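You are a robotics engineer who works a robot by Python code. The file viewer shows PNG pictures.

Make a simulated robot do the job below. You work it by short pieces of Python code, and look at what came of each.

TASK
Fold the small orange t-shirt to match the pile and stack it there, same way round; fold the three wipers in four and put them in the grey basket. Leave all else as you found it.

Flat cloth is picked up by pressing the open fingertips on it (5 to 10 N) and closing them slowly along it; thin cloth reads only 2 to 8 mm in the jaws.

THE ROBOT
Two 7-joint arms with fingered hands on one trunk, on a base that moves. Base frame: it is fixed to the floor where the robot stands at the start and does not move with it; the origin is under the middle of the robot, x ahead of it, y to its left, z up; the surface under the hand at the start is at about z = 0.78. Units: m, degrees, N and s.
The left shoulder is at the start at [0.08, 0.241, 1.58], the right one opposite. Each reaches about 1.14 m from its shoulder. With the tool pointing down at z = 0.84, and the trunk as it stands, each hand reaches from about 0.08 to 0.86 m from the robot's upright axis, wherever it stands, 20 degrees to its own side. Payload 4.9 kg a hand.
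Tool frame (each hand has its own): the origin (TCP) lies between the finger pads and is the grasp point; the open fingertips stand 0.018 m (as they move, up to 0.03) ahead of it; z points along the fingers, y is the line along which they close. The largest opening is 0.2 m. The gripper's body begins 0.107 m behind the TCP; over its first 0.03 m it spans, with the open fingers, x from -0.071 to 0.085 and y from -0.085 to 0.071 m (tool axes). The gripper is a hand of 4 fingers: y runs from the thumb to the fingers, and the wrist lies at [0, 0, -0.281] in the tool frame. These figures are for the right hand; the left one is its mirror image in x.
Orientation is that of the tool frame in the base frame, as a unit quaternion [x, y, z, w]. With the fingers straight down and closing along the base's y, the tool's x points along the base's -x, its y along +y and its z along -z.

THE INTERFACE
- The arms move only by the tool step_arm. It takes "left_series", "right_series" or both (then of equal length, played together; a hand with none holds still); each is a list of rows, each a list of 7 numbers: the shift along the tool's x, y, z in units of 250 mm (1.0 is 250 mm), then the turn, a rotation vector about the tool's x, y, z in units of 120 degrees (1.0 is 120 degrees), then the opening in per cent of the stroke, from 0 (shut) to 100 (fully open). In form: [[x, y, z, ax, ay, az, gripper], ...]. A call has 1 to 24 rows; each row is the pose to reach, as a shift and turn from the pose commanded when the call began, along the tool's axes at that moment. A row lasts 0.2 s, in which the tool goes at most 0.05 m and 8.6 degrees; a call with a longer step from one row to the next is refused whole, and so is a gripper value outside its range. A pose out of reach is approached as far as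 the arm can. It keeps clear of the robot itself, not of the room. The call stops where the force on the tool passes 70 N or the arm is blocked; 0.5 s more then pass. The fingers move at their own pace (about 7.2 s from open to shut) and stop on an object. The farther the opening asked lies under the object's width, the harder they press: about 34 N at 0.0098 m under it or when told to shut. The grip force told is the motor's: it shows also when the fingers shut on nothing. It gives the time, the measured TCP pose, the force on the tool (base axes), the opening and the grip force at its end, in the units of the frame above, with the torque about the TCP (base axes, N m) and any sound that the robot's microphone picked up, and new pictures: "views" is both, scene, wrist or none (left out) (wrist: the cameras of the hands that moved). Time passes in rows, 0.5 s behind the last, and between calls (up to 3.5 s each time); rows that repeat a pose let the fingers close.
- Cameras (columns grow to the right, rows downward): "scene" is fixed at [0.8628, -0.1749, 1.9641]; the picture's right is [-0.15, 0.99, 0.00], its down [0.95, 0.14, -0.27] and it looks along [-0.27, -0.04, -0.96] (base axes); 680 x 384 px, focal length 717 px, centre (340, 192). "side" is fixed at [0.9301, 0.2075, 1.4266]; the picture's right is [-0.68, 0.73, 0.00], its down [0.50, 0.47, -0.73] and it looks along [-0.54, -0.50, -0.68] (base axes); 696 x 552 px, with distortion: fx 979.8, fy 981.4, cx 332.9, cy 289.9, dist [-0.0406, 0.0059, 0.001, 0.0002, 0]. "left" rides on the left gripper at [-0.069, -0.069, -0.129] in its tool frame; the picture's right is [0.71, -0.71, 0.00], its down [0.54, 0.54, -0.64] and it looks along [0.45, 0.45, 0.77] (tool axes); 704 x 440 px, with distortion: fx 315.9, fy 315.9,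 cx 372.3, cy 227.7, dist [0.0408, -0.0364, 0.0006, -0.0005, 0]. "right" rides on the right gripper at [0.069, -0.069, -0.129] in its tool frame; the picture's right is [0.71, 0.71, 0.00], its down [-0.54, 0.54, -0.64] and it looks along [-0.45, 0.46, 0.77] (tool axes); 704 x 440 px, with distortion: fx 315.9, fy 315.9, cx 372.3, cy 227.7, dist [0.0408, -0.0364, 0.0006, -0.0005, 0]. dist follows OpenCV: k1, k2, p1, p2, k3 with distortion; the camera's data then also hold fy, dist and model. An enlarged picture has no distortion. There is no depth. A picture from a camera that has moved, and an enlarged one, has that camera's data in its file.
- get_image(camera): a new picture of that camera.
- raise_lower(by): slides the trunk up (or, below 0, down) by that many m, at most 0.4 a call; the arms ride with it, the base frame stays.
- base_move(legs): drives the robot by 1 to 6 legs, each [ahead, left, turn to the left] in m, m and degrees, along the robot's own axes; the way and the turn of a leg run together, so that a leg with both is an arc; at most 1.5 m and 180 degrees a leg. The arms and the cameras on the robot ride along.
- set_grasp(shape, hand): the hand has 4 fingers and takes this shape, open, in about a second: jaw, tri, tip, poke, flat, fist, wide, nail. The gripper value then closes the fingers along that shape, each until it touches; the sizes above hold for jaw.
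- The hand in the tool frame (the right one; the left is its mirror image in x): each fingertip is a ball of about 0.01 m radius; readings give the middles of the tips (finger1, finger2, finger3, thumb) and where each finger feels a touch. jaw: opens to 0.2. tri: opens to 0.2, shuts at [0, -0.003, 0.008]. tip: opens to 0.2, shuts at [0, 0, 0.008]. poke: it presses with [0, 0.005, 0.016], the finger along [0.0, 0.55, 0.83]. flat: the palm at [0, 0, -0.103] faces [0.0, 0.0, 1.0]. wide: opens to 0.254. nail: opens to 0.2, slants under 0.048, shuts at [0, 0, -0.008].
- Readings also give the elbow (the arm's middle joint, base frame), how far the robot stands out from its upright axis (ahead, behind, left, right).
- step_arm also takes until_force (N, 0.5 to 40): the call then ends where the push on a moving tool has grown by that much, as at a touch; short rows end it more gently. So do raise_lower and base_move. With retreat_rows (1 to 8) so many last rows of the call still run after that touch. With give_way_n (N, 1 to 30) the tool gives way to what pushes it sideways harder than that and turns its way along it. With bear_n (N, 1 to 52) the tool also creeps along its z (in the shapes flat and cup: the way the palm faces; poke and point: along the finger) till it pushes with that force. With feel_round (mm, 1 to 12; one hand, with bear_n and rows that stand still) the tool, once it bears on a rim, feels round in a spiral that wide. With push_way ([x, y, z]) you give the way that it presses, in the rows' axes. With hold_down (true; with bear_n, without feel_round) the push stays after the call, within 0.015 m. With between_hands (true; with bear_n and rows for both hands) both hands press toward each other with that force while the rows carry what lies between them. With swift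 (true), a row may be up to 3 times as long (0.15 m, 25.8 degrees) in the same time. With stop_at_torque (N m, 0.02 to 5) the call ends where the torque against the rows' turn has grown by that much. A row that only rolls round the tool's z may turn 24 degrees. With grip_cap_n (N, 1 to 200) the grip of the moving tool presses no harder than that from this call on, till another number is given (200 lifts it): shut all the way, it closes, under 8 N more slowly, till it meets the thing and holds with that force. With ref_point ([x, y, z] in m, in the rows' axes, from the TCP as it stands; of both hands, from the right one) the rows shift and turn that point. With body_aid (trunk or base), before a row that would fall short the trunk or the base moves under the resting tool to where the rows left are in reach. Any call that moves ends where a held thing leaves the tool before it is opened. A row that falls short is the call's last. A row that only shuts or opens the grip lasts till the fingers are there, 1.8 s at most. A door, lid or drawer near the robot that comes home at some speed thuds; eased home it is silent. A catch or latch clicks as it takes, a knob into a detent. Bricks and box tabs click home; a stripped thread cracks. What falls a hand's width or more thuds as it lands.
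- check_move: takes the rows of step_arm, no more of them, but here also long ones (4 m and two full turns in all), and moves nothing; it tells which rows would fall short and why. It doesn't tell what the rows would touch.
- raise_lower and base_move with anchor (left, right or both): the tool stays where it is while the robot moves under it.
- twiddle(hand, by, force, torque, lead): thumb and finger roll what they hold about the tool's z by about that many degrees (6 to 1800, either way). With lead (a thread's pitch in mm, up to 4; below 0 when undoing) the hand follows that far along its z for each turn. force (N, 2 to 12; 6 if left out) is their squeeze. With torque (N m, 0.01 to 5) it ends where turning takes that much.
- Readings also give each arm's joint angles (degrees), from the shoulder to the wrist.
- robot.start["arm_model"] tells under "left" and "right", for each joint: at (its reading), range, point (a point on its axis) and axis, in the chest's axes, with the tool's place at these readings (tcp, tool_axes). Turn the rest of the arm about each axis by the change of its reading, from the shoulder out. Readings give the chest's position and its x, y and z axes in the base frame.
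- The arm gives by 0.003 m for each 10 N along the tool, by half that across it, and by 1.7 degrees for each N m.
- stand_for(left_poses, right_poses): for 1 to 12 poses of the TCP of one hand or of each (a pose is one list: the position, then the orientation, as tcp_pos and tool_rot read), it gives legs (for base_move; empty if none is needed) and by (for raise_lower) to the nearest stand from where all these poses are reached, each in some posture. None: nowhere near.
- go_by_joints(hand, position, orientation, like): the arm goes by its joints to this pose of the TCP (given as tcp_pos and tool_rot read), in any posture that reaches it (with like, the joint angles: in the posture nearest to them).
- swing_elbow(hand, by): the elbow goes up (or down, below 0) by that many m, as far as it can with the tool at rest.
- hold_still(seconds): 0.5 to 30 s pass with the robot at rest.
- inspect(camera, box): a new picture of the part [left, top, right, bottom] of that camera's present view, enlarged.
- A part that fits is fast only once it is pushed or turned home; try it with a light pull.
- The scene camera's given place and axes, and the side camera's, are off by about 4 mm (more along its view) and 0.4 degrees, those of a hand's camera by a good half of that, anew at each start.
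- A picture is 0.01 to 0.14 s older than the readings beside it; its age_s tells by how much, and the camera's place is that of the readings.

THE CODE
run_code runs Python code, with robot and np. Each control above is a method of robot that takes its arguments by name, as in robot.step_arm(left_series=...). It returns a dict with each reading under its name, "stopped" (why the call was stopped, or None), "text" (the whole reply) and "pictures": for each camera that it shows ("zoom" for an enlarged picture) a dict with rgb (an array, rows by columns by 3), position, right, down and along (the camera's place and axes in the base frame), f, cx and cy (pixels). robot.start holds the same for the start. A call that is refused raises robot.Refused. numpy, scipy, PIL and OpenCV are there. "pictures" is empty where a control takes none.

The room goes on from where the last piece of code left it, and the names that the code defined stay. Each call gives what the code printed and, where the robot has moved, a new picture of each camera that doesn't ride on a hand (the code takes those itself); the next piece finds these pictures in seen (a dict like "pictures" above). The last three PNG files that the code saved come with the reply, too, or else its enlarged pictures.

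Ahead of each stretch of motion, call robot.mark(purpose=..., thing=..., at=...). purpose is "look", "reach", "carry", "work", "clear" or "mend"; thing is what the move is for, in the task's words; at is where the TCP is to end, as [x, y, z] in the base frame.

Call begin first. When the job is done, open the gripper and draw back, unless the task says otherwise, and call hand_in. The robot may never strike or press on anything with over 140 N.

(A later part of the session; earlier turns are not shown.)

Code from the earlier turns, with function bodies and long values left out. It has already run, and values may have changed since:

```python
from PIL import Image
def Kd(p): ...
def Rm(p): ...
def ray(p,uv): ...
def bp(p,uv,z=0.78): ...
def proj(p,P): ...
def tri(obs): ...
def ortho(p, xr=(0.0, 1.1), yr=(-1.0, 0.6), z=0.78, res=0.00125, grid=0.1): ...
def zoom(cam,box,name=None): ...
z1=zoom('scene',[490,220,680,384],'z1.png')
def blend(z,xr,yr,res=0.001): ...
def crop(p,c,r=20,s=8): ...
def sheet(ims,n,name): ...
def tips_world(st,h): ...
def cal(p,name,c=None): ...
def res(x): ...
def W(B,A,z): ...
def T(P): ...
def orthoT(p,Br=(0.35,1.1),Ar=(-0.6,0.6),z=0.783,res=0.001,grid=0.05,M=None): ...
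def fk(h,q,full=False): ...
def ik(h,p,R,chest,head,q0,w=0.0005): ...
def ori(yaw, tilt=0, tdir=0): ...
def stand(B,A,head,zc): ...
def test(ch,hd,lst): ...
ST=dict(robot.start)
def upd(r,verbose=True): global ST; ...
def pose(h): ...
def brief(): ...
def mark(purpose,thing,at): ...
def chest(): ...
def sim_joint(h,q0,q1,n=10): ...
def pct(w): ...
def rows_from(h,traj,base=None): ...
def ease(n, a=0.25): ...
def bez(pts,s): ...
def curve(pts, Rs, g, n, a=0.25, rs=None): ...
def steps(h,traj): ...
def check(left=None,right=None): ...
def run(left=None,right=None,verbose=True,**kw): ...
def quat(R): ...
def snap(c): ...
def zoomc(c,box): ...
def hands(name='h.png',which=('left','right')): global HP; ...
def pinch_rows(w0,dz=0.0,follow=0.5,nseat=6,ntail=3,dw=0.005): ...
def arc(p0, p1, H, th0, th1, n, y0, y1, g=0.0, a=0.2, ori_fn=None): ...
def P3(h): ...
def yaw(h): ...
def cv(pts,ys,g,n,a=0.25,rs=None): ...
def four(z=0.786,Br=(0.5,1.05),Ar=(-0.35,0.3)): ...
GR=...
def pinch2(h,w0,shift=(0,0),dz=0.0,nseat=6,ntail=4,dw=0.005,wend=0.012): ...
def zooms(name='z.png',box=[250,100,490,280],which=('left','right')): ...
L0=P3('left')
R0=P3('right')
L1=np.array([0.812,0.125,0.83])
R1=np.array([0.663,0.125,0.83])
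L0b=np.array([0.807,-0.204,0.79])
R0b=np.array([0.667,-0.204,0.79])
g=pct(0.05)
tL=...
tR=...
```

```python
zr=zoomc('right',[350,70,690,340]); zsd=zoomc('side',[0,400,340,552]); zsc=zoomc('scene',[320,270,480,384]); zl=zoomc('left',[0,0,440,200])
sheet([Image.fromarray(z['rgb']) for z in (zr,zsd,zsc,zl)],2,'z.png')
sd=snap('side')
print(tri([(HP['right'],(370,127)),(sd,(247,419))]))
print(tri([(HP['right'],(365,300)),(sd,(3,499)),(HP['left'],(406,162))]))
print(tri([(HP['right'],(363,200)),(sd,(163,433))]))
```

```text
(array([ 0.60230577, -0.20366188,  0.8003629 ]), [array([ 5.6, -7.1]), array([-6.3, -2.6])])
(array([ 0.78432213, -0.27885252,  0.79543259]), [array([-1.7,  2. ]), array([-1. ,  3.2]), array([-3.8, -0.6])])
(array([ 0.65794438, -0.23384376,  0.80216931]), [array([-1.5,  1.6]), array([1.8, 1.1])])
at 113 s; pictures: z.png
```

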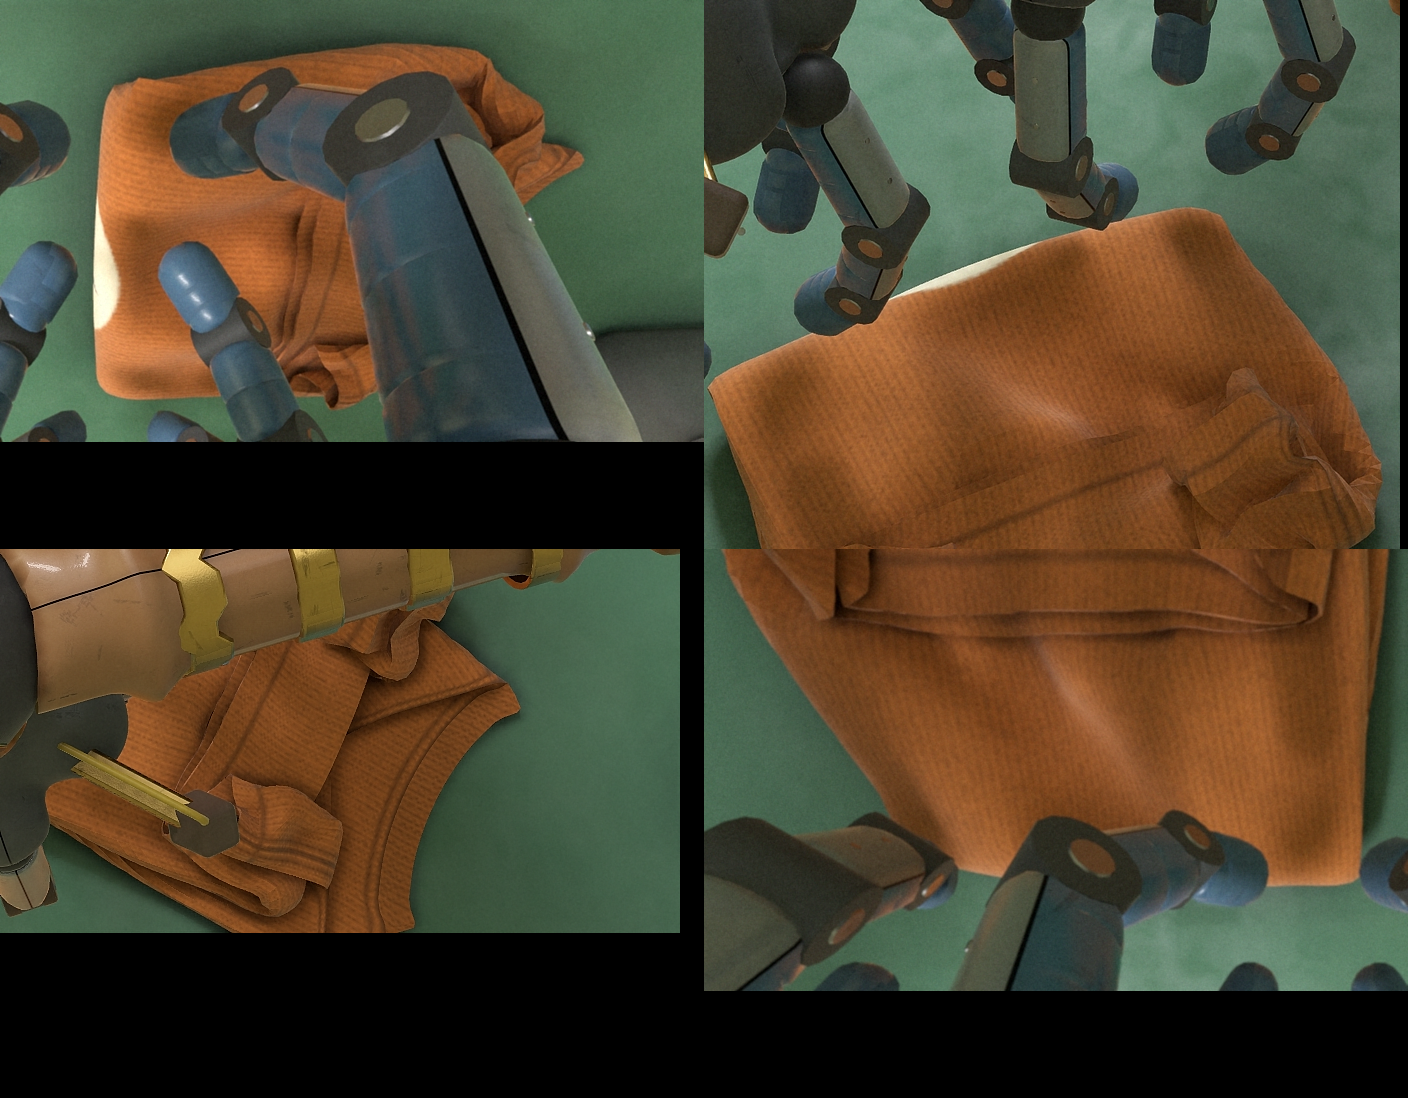

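```python
g=pct(0.055)
gL=np.array([0.815,0.008]); gR=np.array([0.654,0.015])
mark('reach','small orange t-shirt',W(*gL,0.805))
run(cv([P3('left'),(*gL,0.85),(*gL,0.810)],[-135,-135],g,8),cv([P3('right'),(*gR,0.85),(*gR,0.810)],[45,45],g,8))
mark('work','small orange t-shirt',W(0.815,0.012,0.80))
r=upd(robot.step_arm(left_series=pinch2('left',0.055,(0,0.004),0.003),right_series=pinch2('right',0.055,(0,0.004),0.003),bear_n=8,grip_cap_n=25))
print(ST['left_fingertips'],ST['right_fingertips']); zooms(box=[220,60,520,280])
```

```text
t 114.7 stopped: None | base [0.0886, -0.0654, -23.7] chest z 1.4718
  left [0.8149 0.0084 0.8101] yaw -135 z [-0. -0. -1.] w 0.0536 gf 0.1 F [-0.8 -0.1  2.5] q [26, 40, -71, 73, 37, -88, -92] el [0.49 0.27 1.14]
  right [0.6537 0.0155 0.8103] yaw 45 z [ 0.  0. -1.] w 0.0544 gf 0.1 F [ 0.3 -1.1  2.2] q [9, 24, -63, 87, 22, -98, 5] el [ 0.37 -0.29  1.07]
t 122.0 stopped: None | base [0.0886, -0.0654, -23.7] chest z 1.4718
  left [0.8129 0.0107 0.801 ] yaw -135 z [-0. -0. -1.] w 0.0255 gf 24.7 F [-6.7 -1.4  8.3] q [26, 39, -71, 72, 37, -88, -92] el [0.49 0.27 1.14]
  right [0.657  0.0181 0.803 ] yaw 45 z [ 0.01  0.   -1.  ] w 0.0268 gf 24.6 F [ 5.9 -2.1  7.8] q [9, 25, -63, 86, 21, -96, 5] el [ 0.37 -0.29  1.07]
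[[-0.0167, 0.0016, 0.0031], [0.0017, 0.0134, 0.003], [0.0093, 0.0005, 0.0016], [0.0009, -0.0134, 0.0041]] [[0.0118, 0.0007, 0.0025], [-0.0008, 0.0148, 0.003], [-0.0156, -0.0018, 0.0038], [0.0009, -0.0146, 0.0028]]
at 122 s; pictures: scene, side, z.png
```

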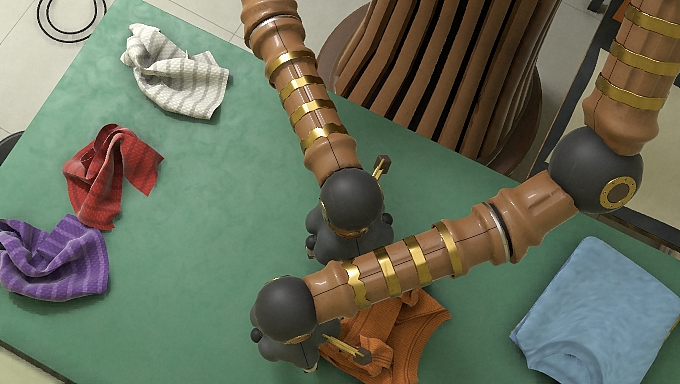

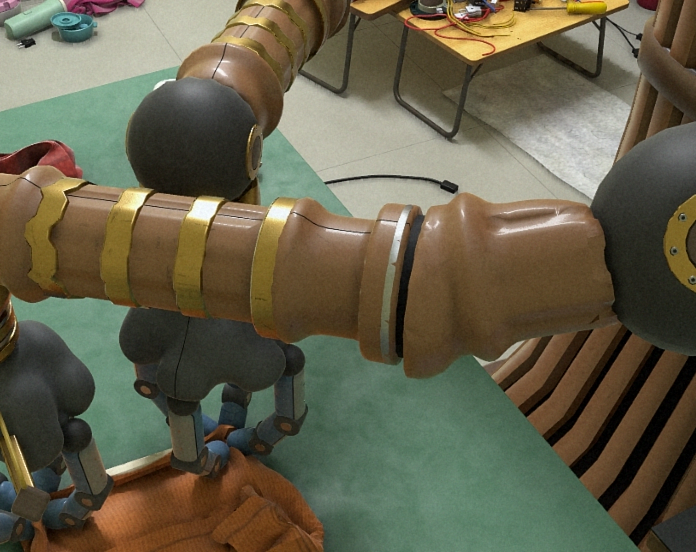

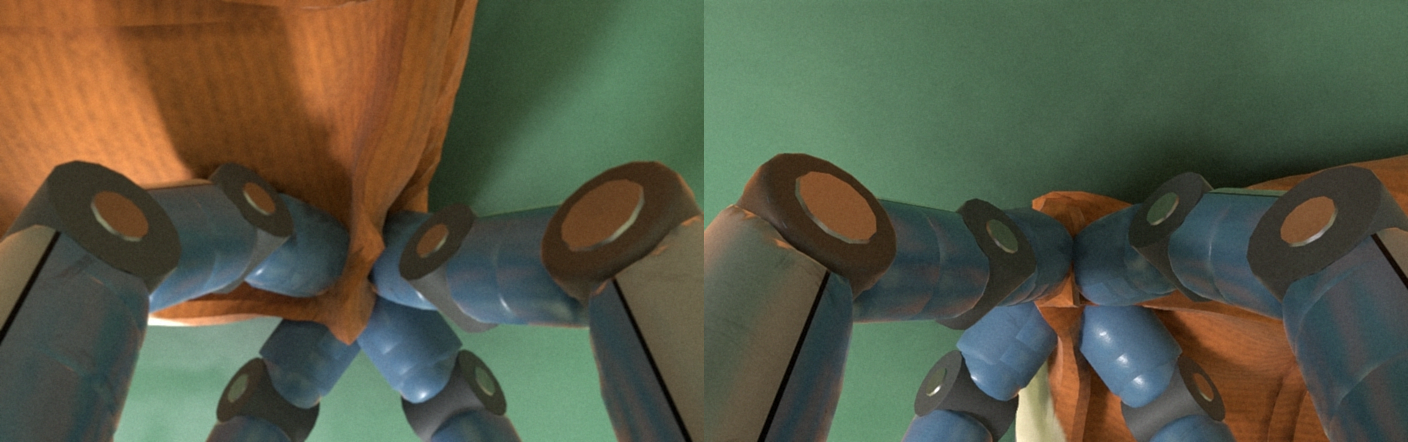

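```python
mark('carry','small orange t-shirt',W(0.50,0.52,0.85))
tL=cv([P3('left'),(0.808,0.02,0.86),(0.808,0.08,0.935)],[-135,-135],0,12)
tR=cv([P3('right'),(0.661,0.027,0.86),(0.661,0.087,0.935)],[45,45],0,12)
r=check(tL,tR)
r=run(tL,tR)
if not r['stopped']: r=upd(robot.raise_lower(by=0.15))
hands()
```

```text
left max step (np.float64(0.0154), np.float64(0.3))
right max step (np.float64(0.0152), np.float64(0.8))
every row is in reach
left fingertips at the last pose, as now bent (base frame): [[0.783, -0.172, 0.929], [0.779, -0.193, 0.929], [0.795, -0.195, 0.931], [0.803, -0.181, 0.928]]
right fingertips at the last pose, as now bent (base frame): [[0.648, -0.12, 0.928], [0.665, -0.125, 0.927], [0.657, -0.146, 0.926], [0.639, -0.138, 0.928]]
t 124.8 stopped: None | base [0.0886, -0.0654, -23.7] chest z 1.4716
  left [0.8084 0.0818 0.9323] yaw -135 z [ 0.01  0.   -1.  ] w 0.0252 gf 25.2 F [-2.3 -0.3 -1. ] q [38, 41, -69, 91, 39, -104, -93] el [0.48 0.33 1.14]
  right [0.6593 0.0882 0.9302] yaw 45 z [-0.01 -0.   -1.  ] w 0.0264 gf 25.1 F [ 0.3 -0.4 -1.8] q [-3, 35, -57, 90, 30, -109, 15] el [ 0.44 -0.25  1.12]
t 127.4 stopped: None | base [0.0886, -0.0654, -23.7] chest z 1.6212
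  left [0.8087 0.0821 1.0813] yaw -135 z [ 0.01  0.   -1.  ] w 0.025 gf 24.8 F [-2.  -0.4 -0.6] q [38, 42, -70, 91, 40, -104, -93] el [0.48 0.34 1.3 ]
  right [0.6599 0.0889 1.0793] yaw 45 z [-0.01 -0.   -1.  ] w 0.0264 gf 25.2 F [ 0.  -0.4 -0.7] q [-3, 35, -57, 90, 30, -109, 15] el [ 0.44 -0.25  1.27]
at 128 s; pictures: scene, side, h.png
```

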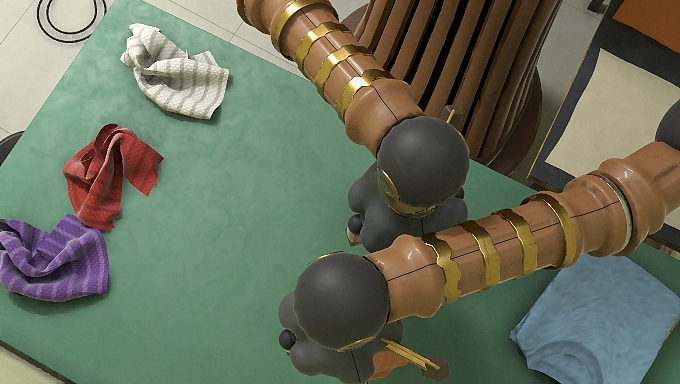

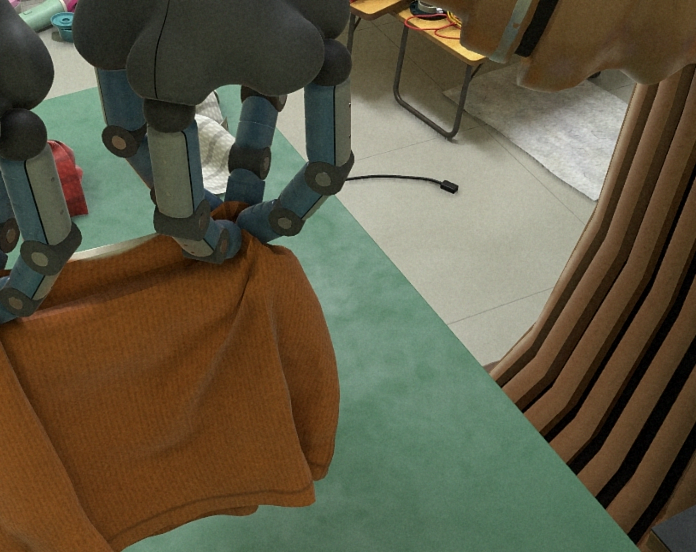

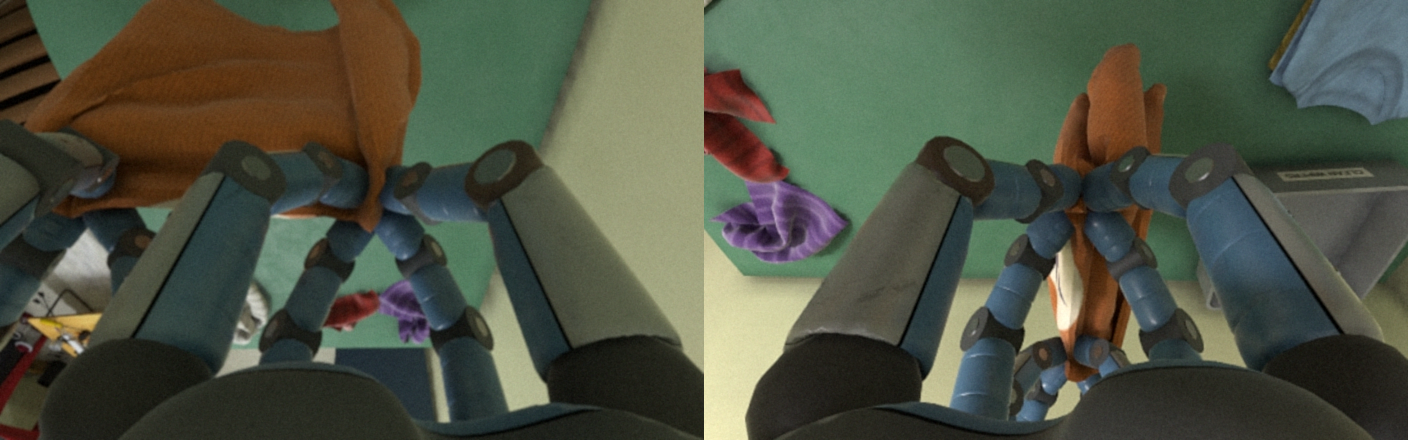

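```python
sd=snap('side'); sc=snap('scene')
zr=zoomc('right',[300,20,520,200]); zl=zoomc('left',[0,0,460,230]); zp=zoomc('right',[540,0,704,140]); zsd=zoomc('side',[0,380,400,552])
sheet([Image.fromarray(z['rgb']) for z in (zr,zl,zp,zsd)],2,'z.png')
def onA(p,uv,A):
    r=T(ray(p,uv)[0]); o=T(p['position']); return o+r*(A-o[1])/r[1]
for A in (0.09,0.11,0.13): print(A,onA(sd,(313,503),A).round(3),onA(sd,(325,478),A).round(3),onA(sd,(200,520),A).round(3))
for uv in [(455,88),(380,97),(418,46)]:
    X,e=tri([(sd,(313,503)),(HP['right'],uv)]); print(uv,T(X).round(3),e)
```

```text
0.09 [0.614 0.09  0.773] [0.603 0.09  0.799] [0.706 0.09  0.814]
0.11 [0.623 0.11  0.805] [0.613 0.11  0.83 ] [0.711 0.11  0.844]
0.13 [0.633 0.13  0.837] [0.623 0.13  0.86 ] [0.716 0.13  0.873]
(455, 88) [0.652 0.164 0.892] [array([-3.5, -0.5]), array([ 1.7, -2.2])]
(380, 97) [0.654 0.112 0.845] [array([-38.4, -14. ]), array([ 18.9, -22. ])]
(418, 46) [0.631 0.13  0.835] [array([2.6, 0.3]), array([-1.1,  1.8])]
at 129 s; pictures: z.png
```

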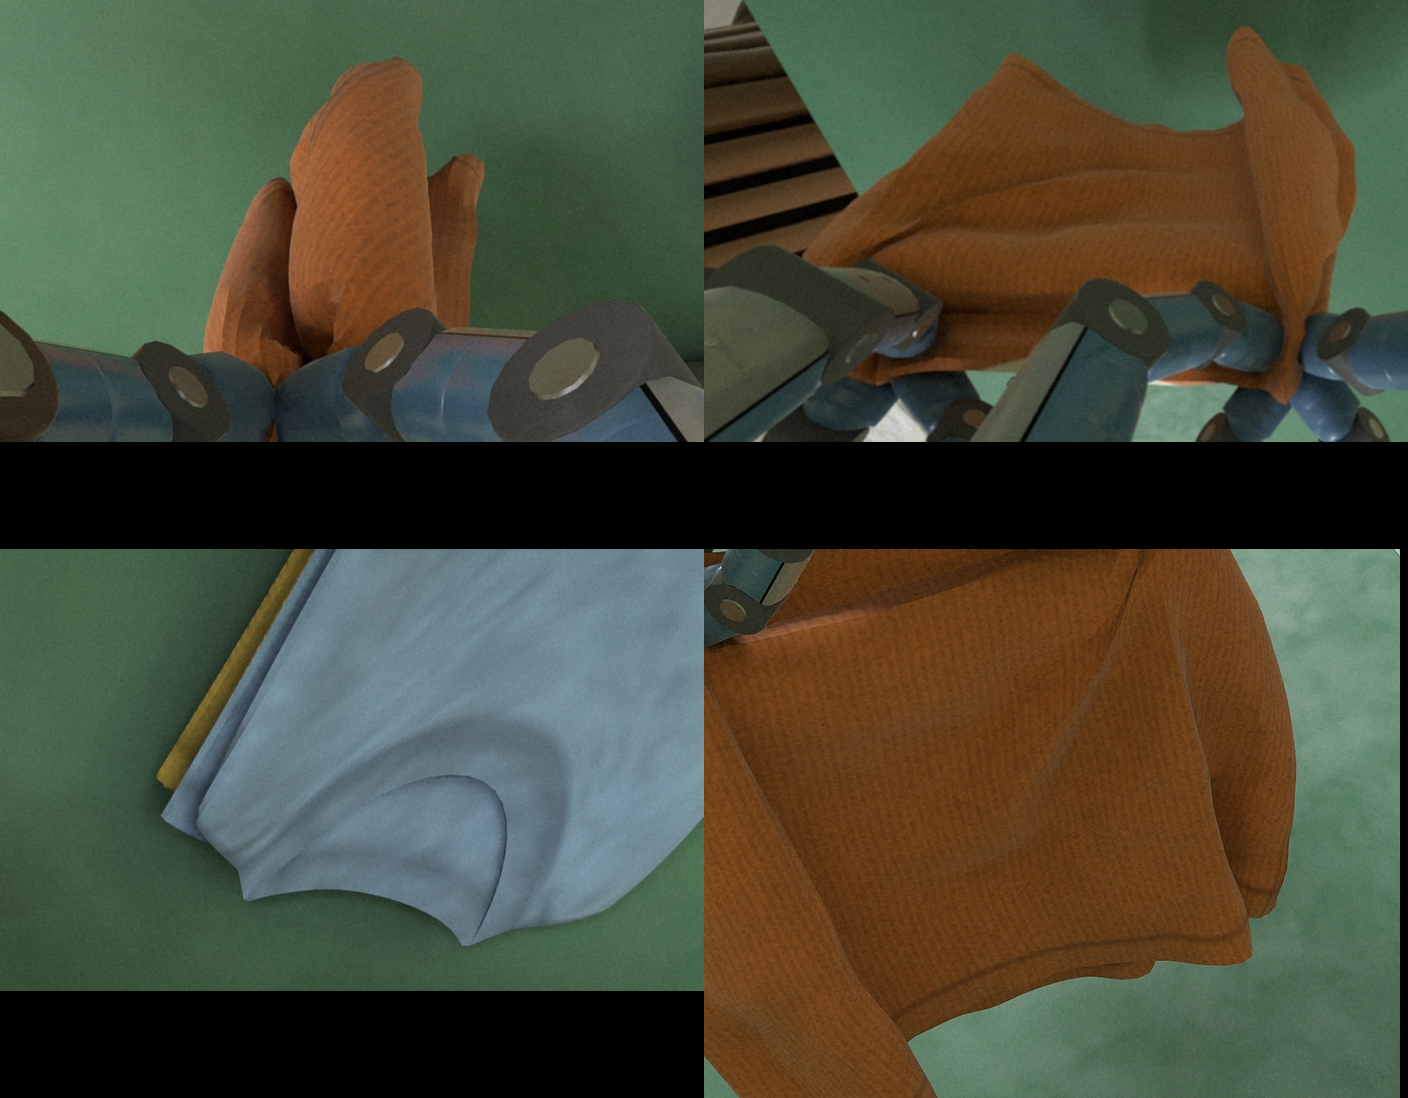

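```python
z1c=cal(z1,'scene')
X,e=tri([(zp,(247,351)),(z1c,(325,347.5))]); print('neck tip',T(X).round(4),e)
X2,e=tri([(zp,(163,268)),(z1c,(280,272))]); print('corner',T(X2).round(4),e)
zt=X[2]; print('left neck tip',T(bp(zp,(466,396),zt)).round(4))
N=np.array([0.475,0.448]); u_=np.array([np.cos(np.radians(-10)),np.sin(np.radians(-10))]); v_=np.array([-u_[1],u_[0]])
HS=0.0745
def pair(mid,rot):
    d=HS*np.array([np.cos(np.radians(rot)),np.sin(np.radians(rot)),0])
    return (W(*(np.array(mid)+d)),ori(-135+rot),0.),(W(*(np.array(mid)-d)),ori(45+rot),0.)
m0=(P3('left')+P3('right'))/2; d0=P3('left')-P3('right'); rot0=np.degrees(np.arctan2(d0[1],d0[0])); HS=np.linalg.norm(d0)/2; print(m0,rot0,HS)
m1=np.r_[N+0.243*u_,1.09]
tL=[];tR=[]
for s in ease(24,0.3):
    a,b=pair(bez([m0,(0.62,0.14,1.11),(0.60,0.38,1.11),m1],s),rot0+(80-rot0)*min(1,s*1.2)); tL.append(a); tR.append(b)
r=check(tL,tR)
```

```text
neck tip [0.7012 0.3608 0.8069] [array([-0.6,  0.3]), array([ 0.3, -0.1])]
corner [0.6688 0.3142 0.8028] [array([ 0.4, -0.3]), array([-0.2,  0.1])]
left neck tip [0.72   0.4668 0.8069]
[0.7343274  0.08548073 1.0803    ] -2.622874044271894 0.0744987583789153
left max step (np.float64(0.0294), np.float64(5.3))
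right max step (np.float64(0.0215), np.float64(5.3))
every row is in reach
left fingertips at the last pose, as now bent (base frame): [[0.827, 0.211, 1.087], [0.848, 0.204, 1.087], [0.851, 0.22, 1.089], [0.839, 0.228, 1.086]]
right fingertips at the last pose, as now bent (base frame): [[0.759, 0.082, 1.09], [0.766, 0.1, 1.089], [0.784, 0.087, 1.088], [0.774, 0.072, 1.089]]
at 129 s; pictures: scene, side
```

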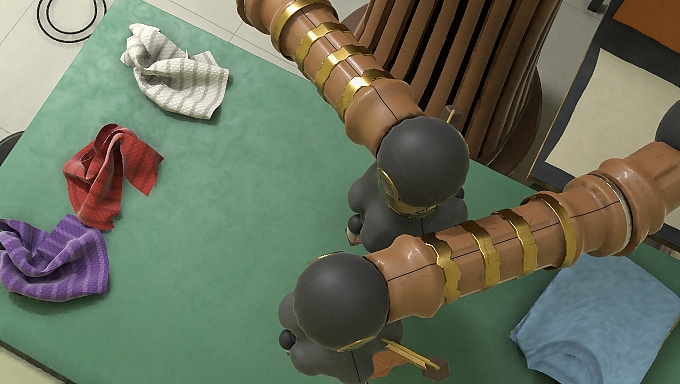

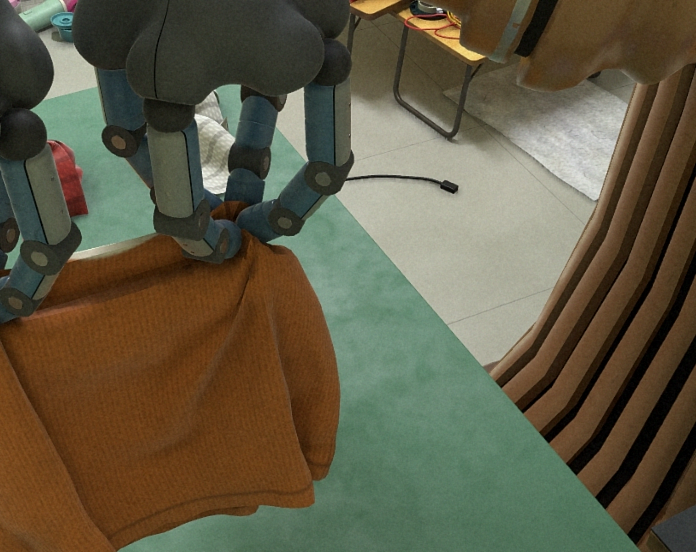

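```python
N=np.array([0.469,0.453]); hp=-9.5; u_=np.array([np.cos(np.radians(hp)),np.sin(np.radians(hp))]); v_=np.array([-u_[1],u_[0]])
m1=np.r_[N+0.245*u_,1.08]
tL=[];tR=[]
for s in ease(24,0.3):
    a,b=pair(bez([m0,(0.62,0.14,1.10),(0.60,0.38,1.10),m1],s),rot0+(90+hp-rot0)*min(1,s*1.2)); tL.append(a); tR.append(b)
dl=[];dr=[]
for s in np.linspace(0.1,1,10):
    a,b=pair(np.r_[N+(0.245-0.235*s)*u_,1.08-0.235*s],90+hp); dl.append(a); dr.append(b)
r=check(tL[1::2]+dl,tR[1::2]+dr)
mark('carry','small orange t-shirt',W(*m1))
run(tL,tR); hands()
```

```text
left max step (np.float64(0.059), np.float64(10.6))
right max step (np.float64(0.0427), np.float64(10.6))
right hand would fall short: row 22 (row 22: the arm is stretched; short by 0.033 m and 0.0 degrees; the last pose is in reach with the trunk moved by -0.6 m; with body_aid the robot looks for a place from which the rows are in reach)
left fingertips at the last pose, as now bent (base frame): [[0.618, 0.33, 0.842], [0.639, 0.323, 0.842], [0.643, 0.339, 0.844], [0.63, 0.347, 0.841]]
right fingertips at the last pose, as now bent (base frame): [[0.552, 0.202, 0.845], [0.559, 0.22, 0.844], [0.577, 0.207, 0.843], [0.567, 0.192, 0.844]]
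t 134.9 stopped: None | base [0.0886, -0.0654, -23.7] chest z 1.6222
  left [0.7217 0.4852 1.0805] yaw -54 z [ 0. -0. -1.] w 0.0248 gf 25.3 F [-1.3 -1.7 -1.4] q [84, 51, -86, 96, 51, -97, -42] el [0.3  0.54 1.34]
  right [0.6982 0.3375 1.0812] yaw 125 z [-0.  0. -1.] w 0.0262 gf 25.3 F [-0.5  2.6 -1.5] q [-39, 64, -60, 33, 51, -82, -62] el [ 0.48 -0.02  1.44]
at 136 s; pictures: scene, side, h.png
```

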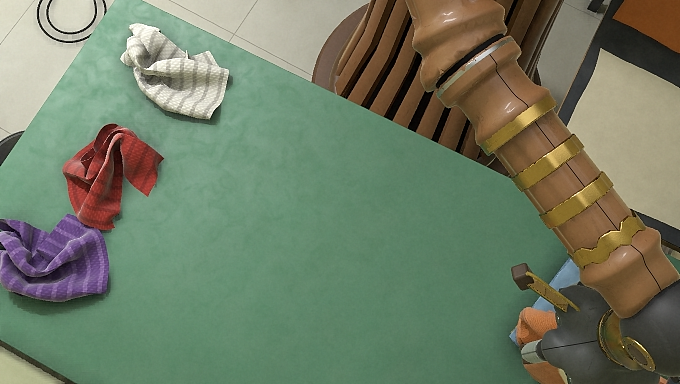

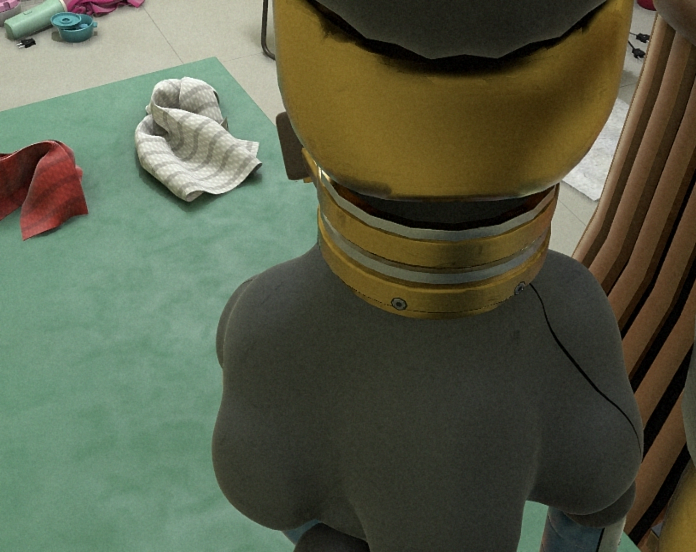

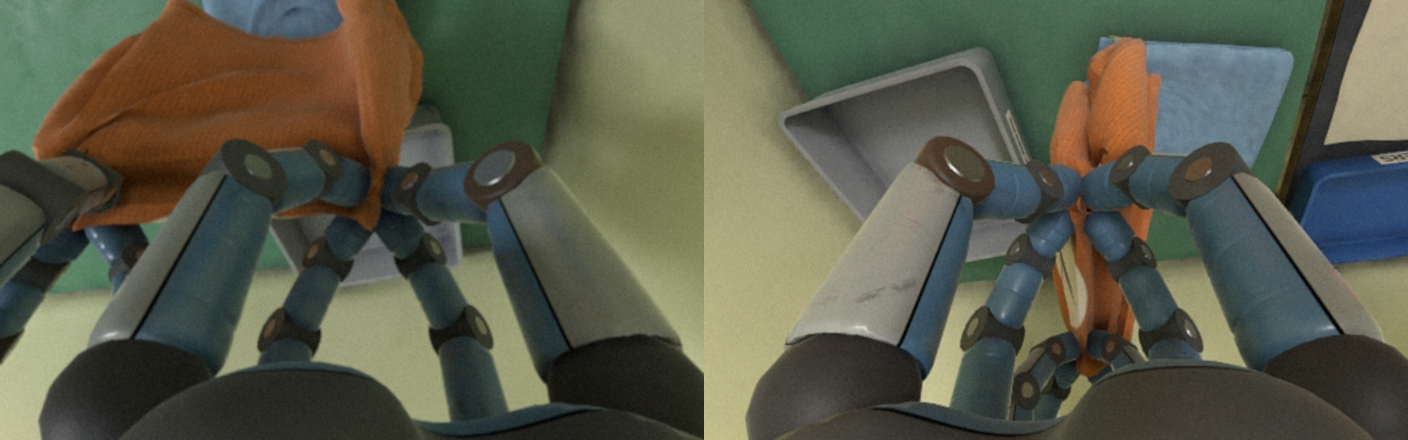

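```python
print('table left edge',T(bp(HP['left'],(548,130),0.78)).round(3),T(bp(HP['left'],(573,20),0.78)).round(3))
R_basket=HP['right']; L_basket=HP['left']
mark('carry','small orange t-shirt',W(*(N+0.02*u_),0.85))
r=upd(robot.raise_lower(by=-0.11,anchor='both'))
dl=[];dr=[]
for s in ease(24,0.15):
    sz=bez([(0.247,1.08),(0.235,1.035),(0.07,0.98),(0.022,0.852)],s)
    a,b=pair(np.r_[N+sz[0]*u_,sz[1]],90+hp); dl.append(a); dr.append(b)
r=check(dl,dr)
if 'every row' in r['text']:
    run(dl,dr); hands()
    sheet([orthoT(p,(0.40,0.80),(0.25,0.65),0.825,0.0007) for p in (snap('scene'),HP['left'],HP['right'])],3,'o1.png')
```

```text
table left edge [0.847 0.71  0.78 ] [0.716 0.714 0.78 ]
t 138.3 stopped: None | base [0.0886, -0.0654, -23.7] chest z 1.5119
  left [0.7217 0.4856 1.0804] yaw -54 z [ 0. -0. -1.] w 0.0248 gf 24.8 F [-0.4 -1.9 -0.2] q [83, 57, -79, 103, 58, -106, -38] el [0.32 0.56 1.27]
  right [0.6972 0.3373 1.0824] yaw 125 z [-0.  0. -1.] w 0.0262 gf 25.2 F [ 0.3  0.7 -1.6] q [-34, 67, -60, 48, 54, -94, -56] el [ 0.52 -0.04  1.36]
left max step (np.float64(0.0187), np.float64(0.1))
right max step (np.float64(0.0187), np.float64(0.1))
every row is in reach
left fingertips at the last pose, as now bent (base frame): [[0.63, 0.326, 0.848], [0.649, 0.318, 0.849], [0.653, 0.333, 0.851], [0.642, 0.342, 0.848]]
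right fingertips at the last pose, as now bent (base frame): [[0.564, 0.197, 0.849], [0.572, 0.214, 0.848], [0.59, 0.201, 0.848], [0.579, 0.187, 0.848]]
t 143.9 stopped: None | base [0.0886, -0.0654, -23.7] chest z 1.5105
  left [0.5035 0.5219 0.8524] yaw -54 z [ 0. -0. -1.] w 0.0248 gf 24.6 F [0.6 0.3 1.7] q [104, 73, -129, 108, 58, -61, -32] el [0.16 0.62 1.36]
  right [0.4777 0.3754 0.8527] yaw 125 z [-0.  0. -1.] w 0.0262 gf 24.9 F [-0.1  0.8 -0.2] q [-44, 50, -67, 51, 45, -80, -40] el [ 0.41 -0.03  1.24]
at 145 s; pictures: scene, side, h.png, o1.png
```

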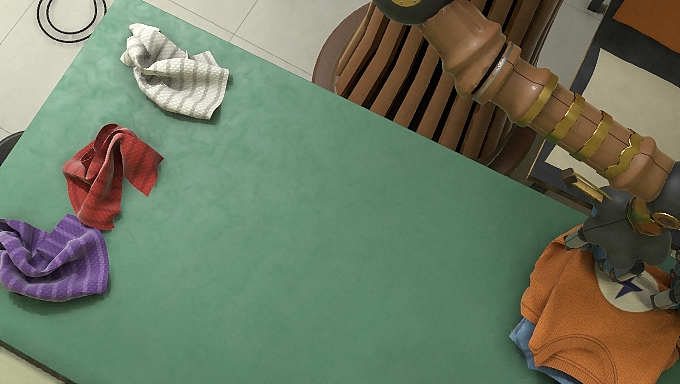

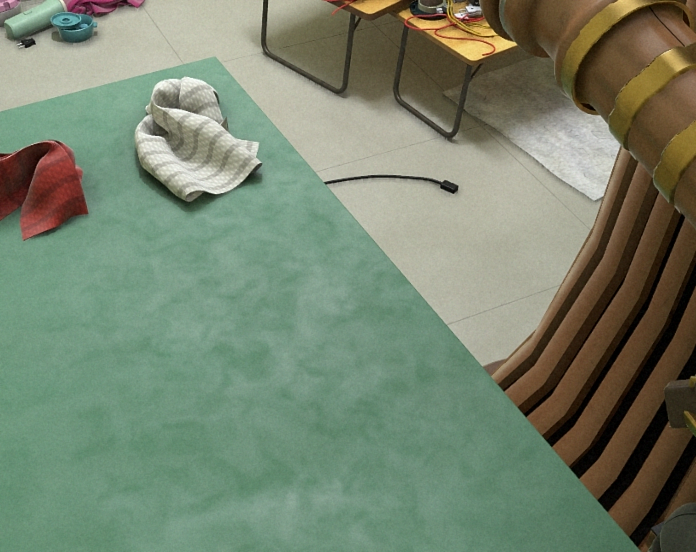

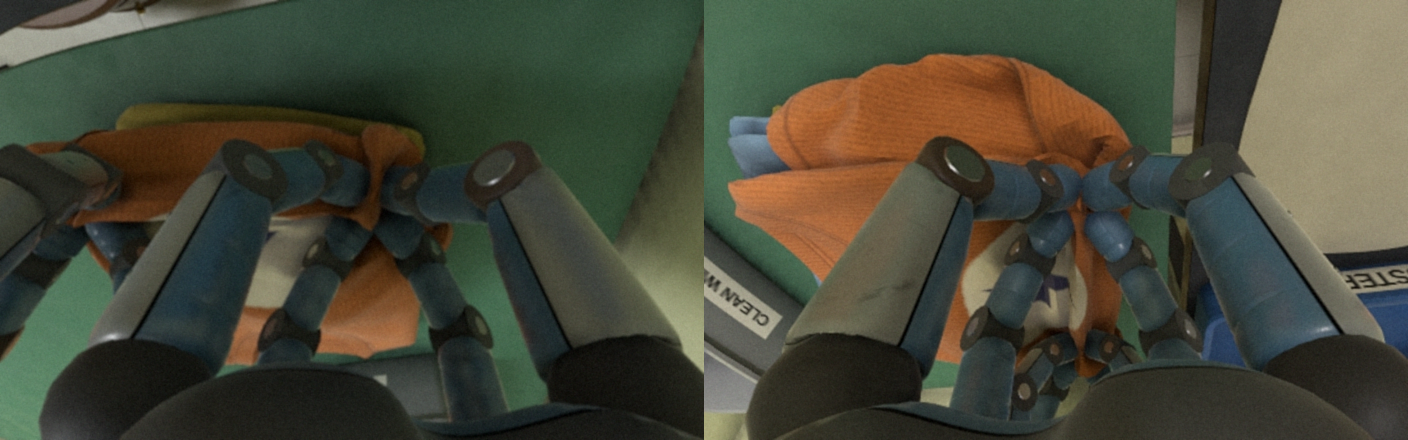

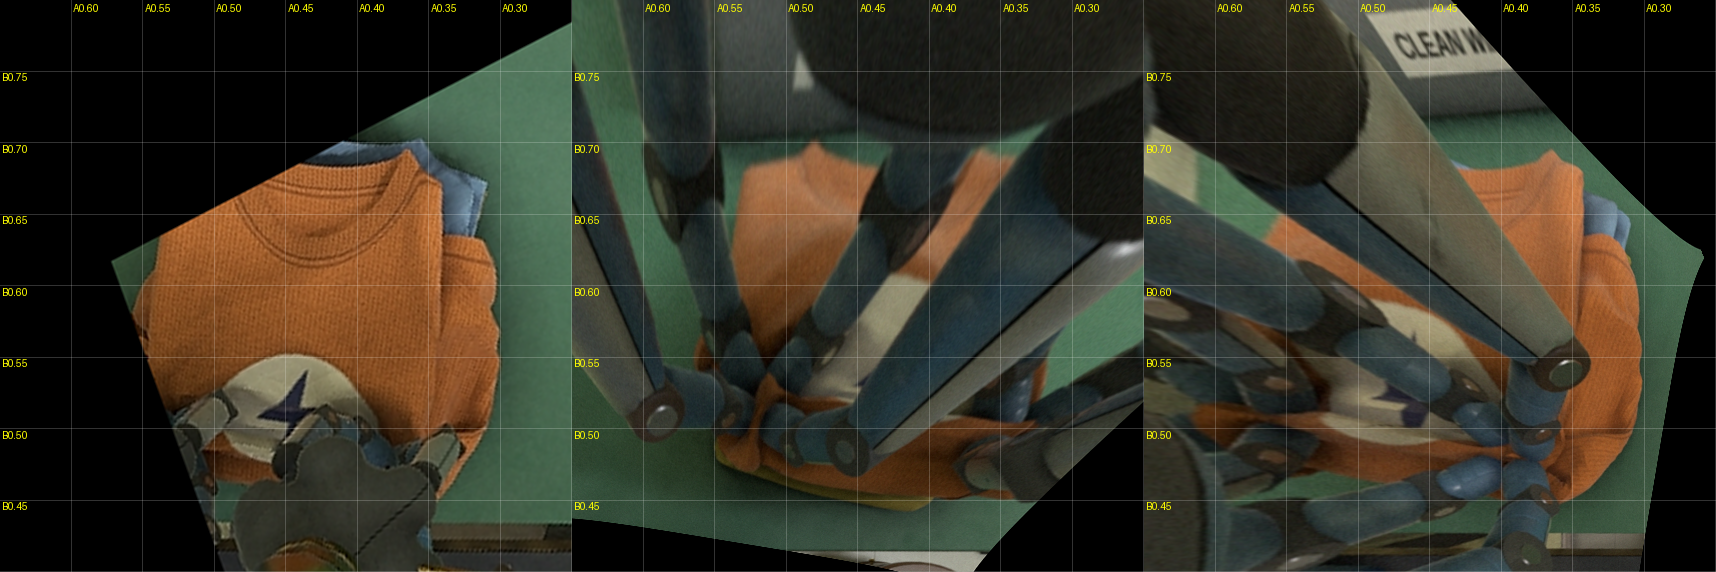

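```python
zr=zoomc('right',[10,30,450,260]); zsc=zoomc('scene',[495,215,680,384]); zl=zoomc('left',[80,80,470,300]); zsc2=zoomc('scene',[500,230,600,370])
sheet([Image.fromarray(z['rgb']) for z in (zr,zsc,zl,zsc2)],2,'z.png')
```

```text
at 150 s; pictures: z.png
```

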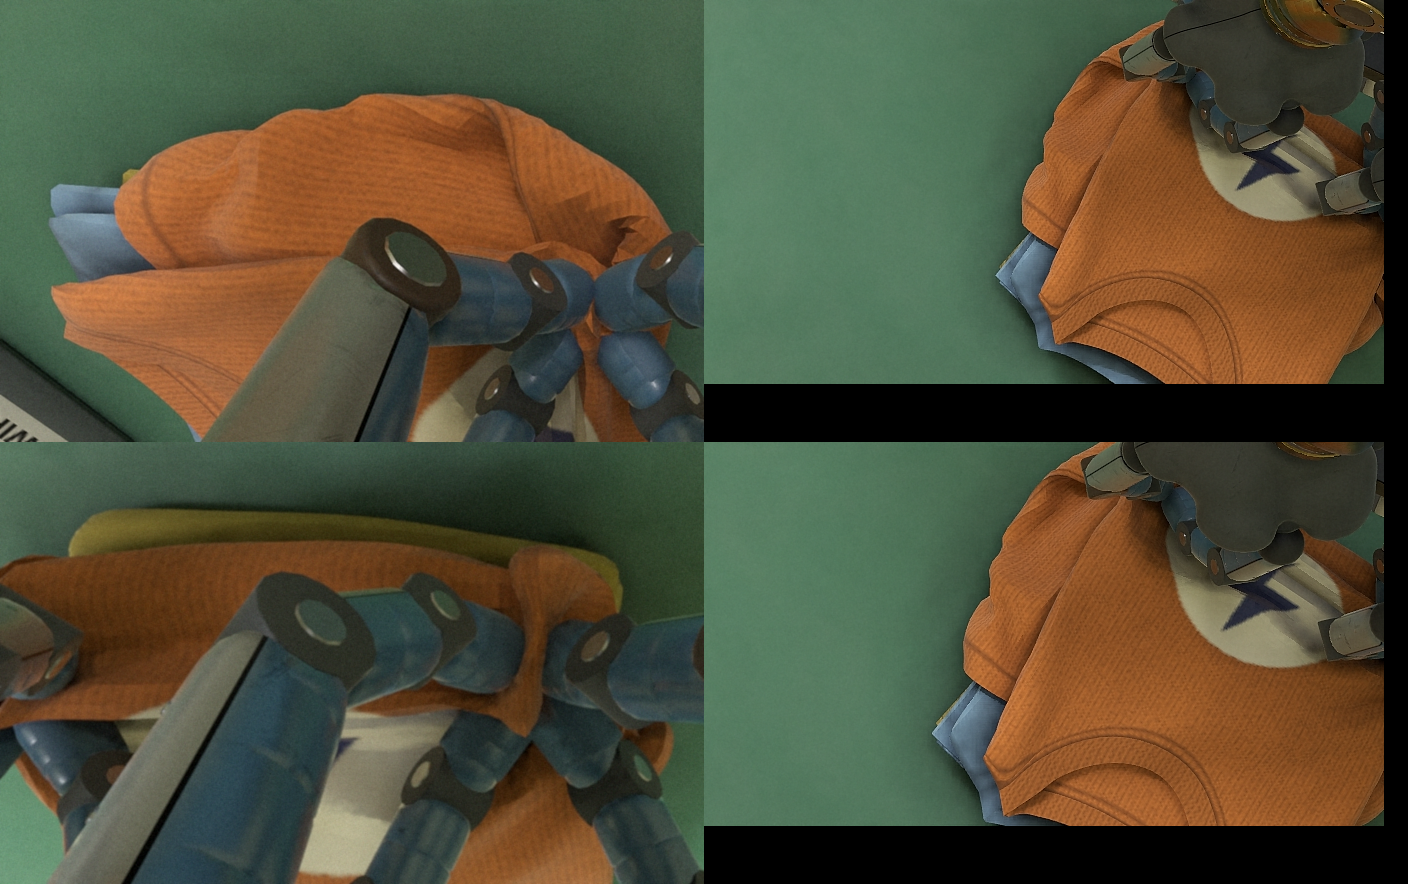

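```python
def pair2(mid,rot,tilt,g):
    d=HS*np.array([np.cos(np.radians(rot)),np.sin(np.radians(rot)),0])
    return (W(*(np.array(mid)+d)),ori(-135+rot,tilt,180+hp),g),(W(*(np.array(mid)-d)),ori(45+rot,tilt,180+hp),g)
dl=[];dr=[]
for s in ease(6):
    a,b=pair2(np.r_[N+(0.022-0.016*s)*u_,0.852-0.012*s],90+hp,18*s,0.); dl.append(a); dr.append(b)
g=pct(0.055)
for k in range(7):
    a,b=pair2(np.r_[N+(0.006-0.0005*k)*u_,0.840+0.001*k],90+hp,18,g); dl.append(a); dr.append(b)
for s in ease(10):
    a,b=pair2(np.r_[N+(0.003-0.015*s+0.03*s*s)*u_,0.846+0.085*s],90+hp,18*(1-s),g); dl.append(a); dr.append(b)
r=check(dl,dr)
if 'every row' in r['text']:
    mark('carry','small orange t-shirt',W(*(N+0.006*u_),0.84)); run(dl[:6],dr[:6],verbose=False)
    mark('clear','small orange t-shirt',W(*(N+0.018*u_),0.93)); run(dl[6:],dr[6:]); hands()
    sheet([orthoT(p,(0.40,0.80),(0.25,0.65),0.825,0.0007) for p in (snap('scene'),HP['left'],HP['right'])],3,'o1.png')
```

```text
left max step (np.float64(0.0111), np.float64(3.6))
right max step (np.float64(0.0111), np.float64(3.6))
every row is in reach
left fingertips at the last pose, as now bent (base frame): [[0.626, 0.329, 0.927], [0.646, 0.32, 0.928], [0.649, 0.336, 0.93], [0.638, 0.345, 0.927]]
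right fingertips at the last pose, as now bent (base frame): [[0.561, 0.199, 0.927], [0.57, 0.216, 0.926], [0.587, 0.204, 0.926], [0.577, 0.189, 0.926]]
t 156.7 stopped: None | base [0.0886, -0.0654, -23.7] chest z 1.5103
  left [0.4977 0.5243 0.9266] yaw -54 z [ 0.  0. -1.] w 0.0548 gf 0.0 F [-0.7 -0.1 -1.7] q [91, 96, -140, 116, 68, -43, -18] el [0.25 0.65 1.52]
  right [0.4753 0.3774 0.9257] yaw 126 z [ 0. -0. -1.] w 0.0539 gf 0.1 F [-0.   0.3 -0.7] q [-40, 51, -66, 61, 45, -89, -37] el [ 0.44 -0.04  1.25]
at 157 s; pictures: scene, side, h.png, o1.png
```

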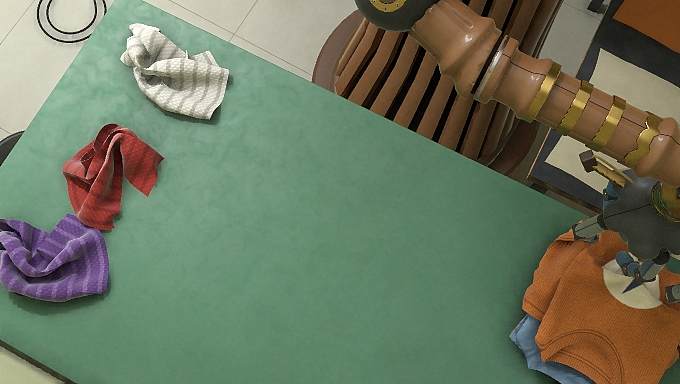

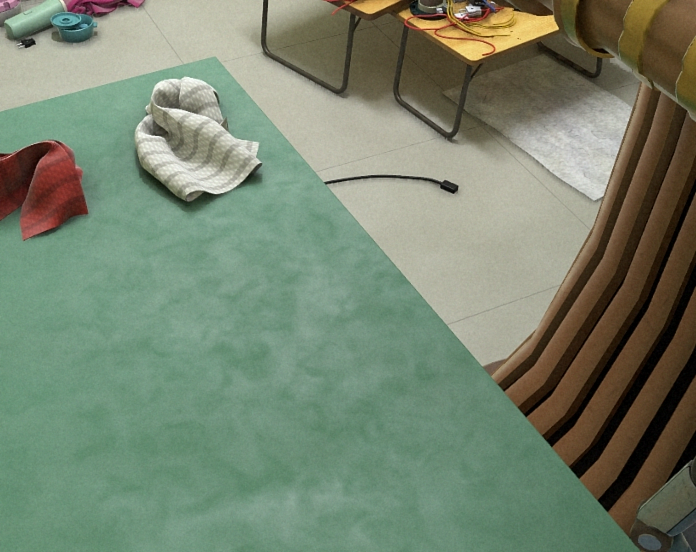

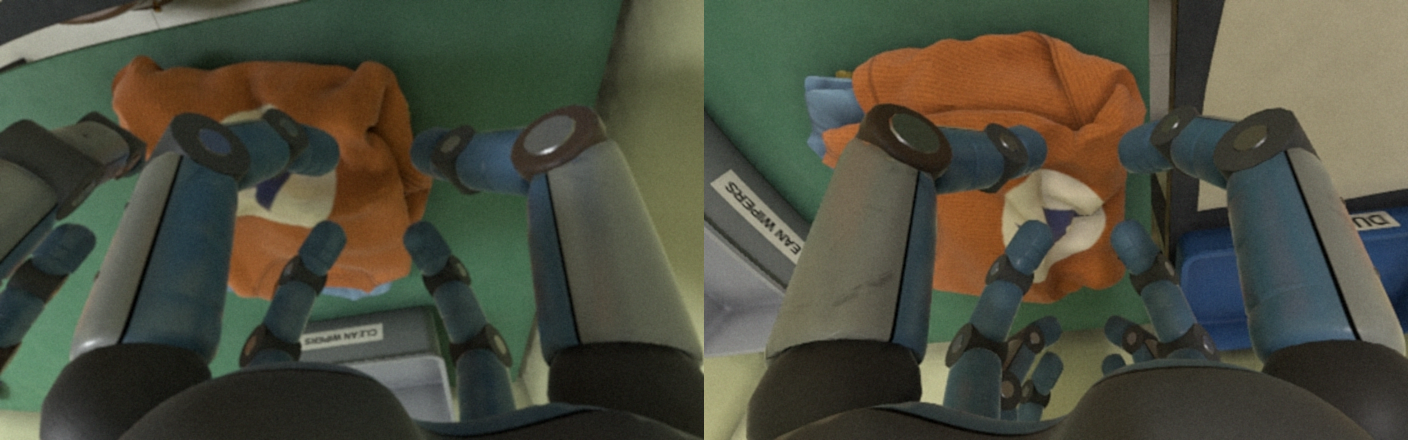

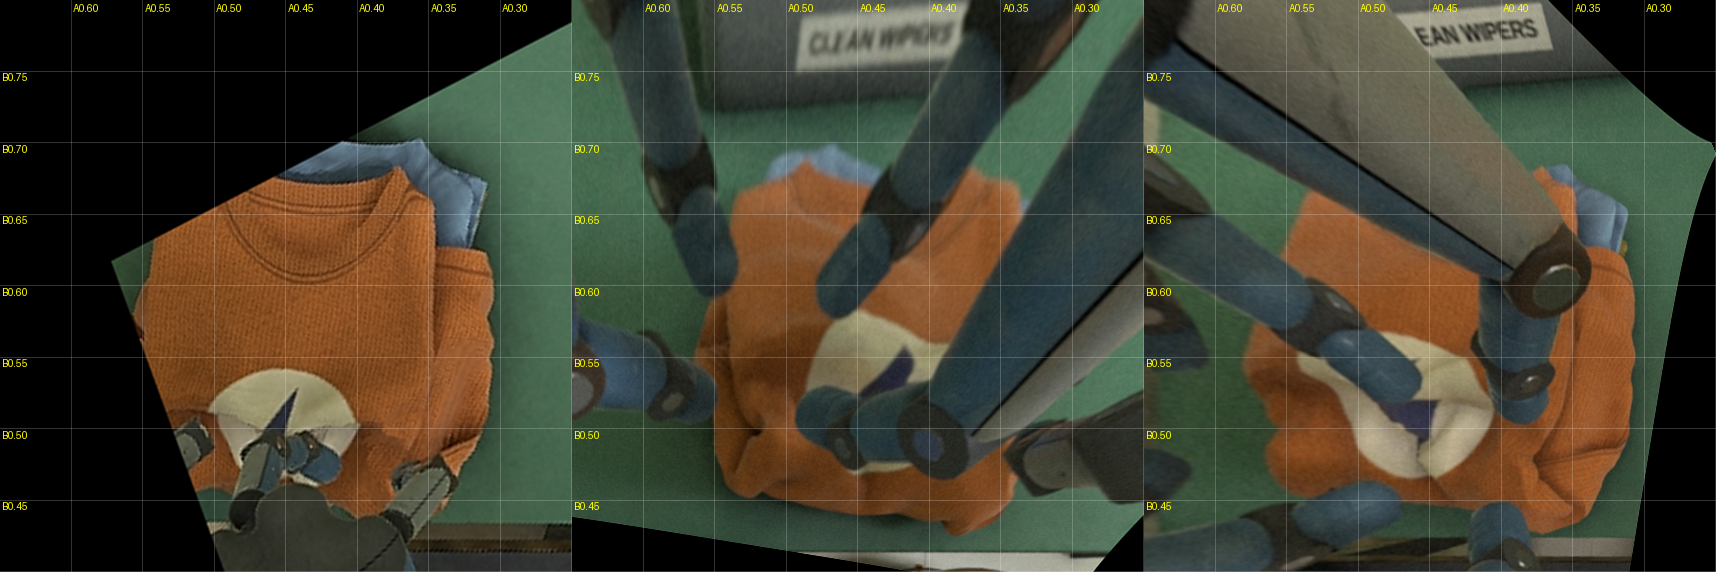

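```python
zl=zoomc('left',[90,30,470,320]); zr=zoomc('right',[80,20,470,320])
g=pct(0.09)
tR=cv([P3('right'),(0.52,0.28,0.93),(0.545,0.245,0.89)],[yaw('right'),125],g,10)
tL=cv([P3('left'),(0.48,0.47,0.93),(0.47,0.45,0.92)],[yaw('left'),-54],GR['left'],10)
r=check(tL,tR)
mark('reach','small orange t-shirt',W(0.55,0.25,0.83))
run(tL,tR); hands()
zsc=zoomc('scene',[495,215,680,384]); zr2=zoomc('right',[250,60,704,380])
sheet([Image.fromarray(z['rgb']) for z in (zl,zr,zsc,zr2)],2,'z.png')
```

```text
left max step (np.float64(0.0098), np.float64(0.1))
right max step (np.float64(0.0192), np.float64(0.3))
every row is in reach
left fingertips at the last pose, as now bent (base frame): [[0.555, 0.261, 0.912], [0.601, 0.237, 0.912], [0.627, 0.283, 0.912], [0.58, 0.307, 0.912]]
right fingertips at the last pose, as now bent (base frame): [[0.559, 0.044, 0.881], [0.585, 0.09, 0.882], [0.631, 0.065, 0.882], [0.605, 0.018, 0.881]]
t 159.2 stopped: None | base [0.0886, -0.0654, -23.7] chest z 1.5104
  left [0.4696 0.4494 0.92  ] yaw -54 z [-0.01 -0.   -1.  ] w 0.0548 gf 0.1 F [1.  1.8 0.6] q [91, 92, -142, 125, 57, -48, -5] el [0.25 0.65 1.5 ]
  right [0.5446 0.2446 0.8899] yaw 125 z [-0.    0.01 -1.  ] w 0.0883 gf 0.1 F [-0.5 -0.4 -0.5] q [-18, 43, -73, 77, 41, -91, -43] el [ 0.46 -0.17  1.19]
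at 159 s; pictures: scene, side, h.png, z.png
```

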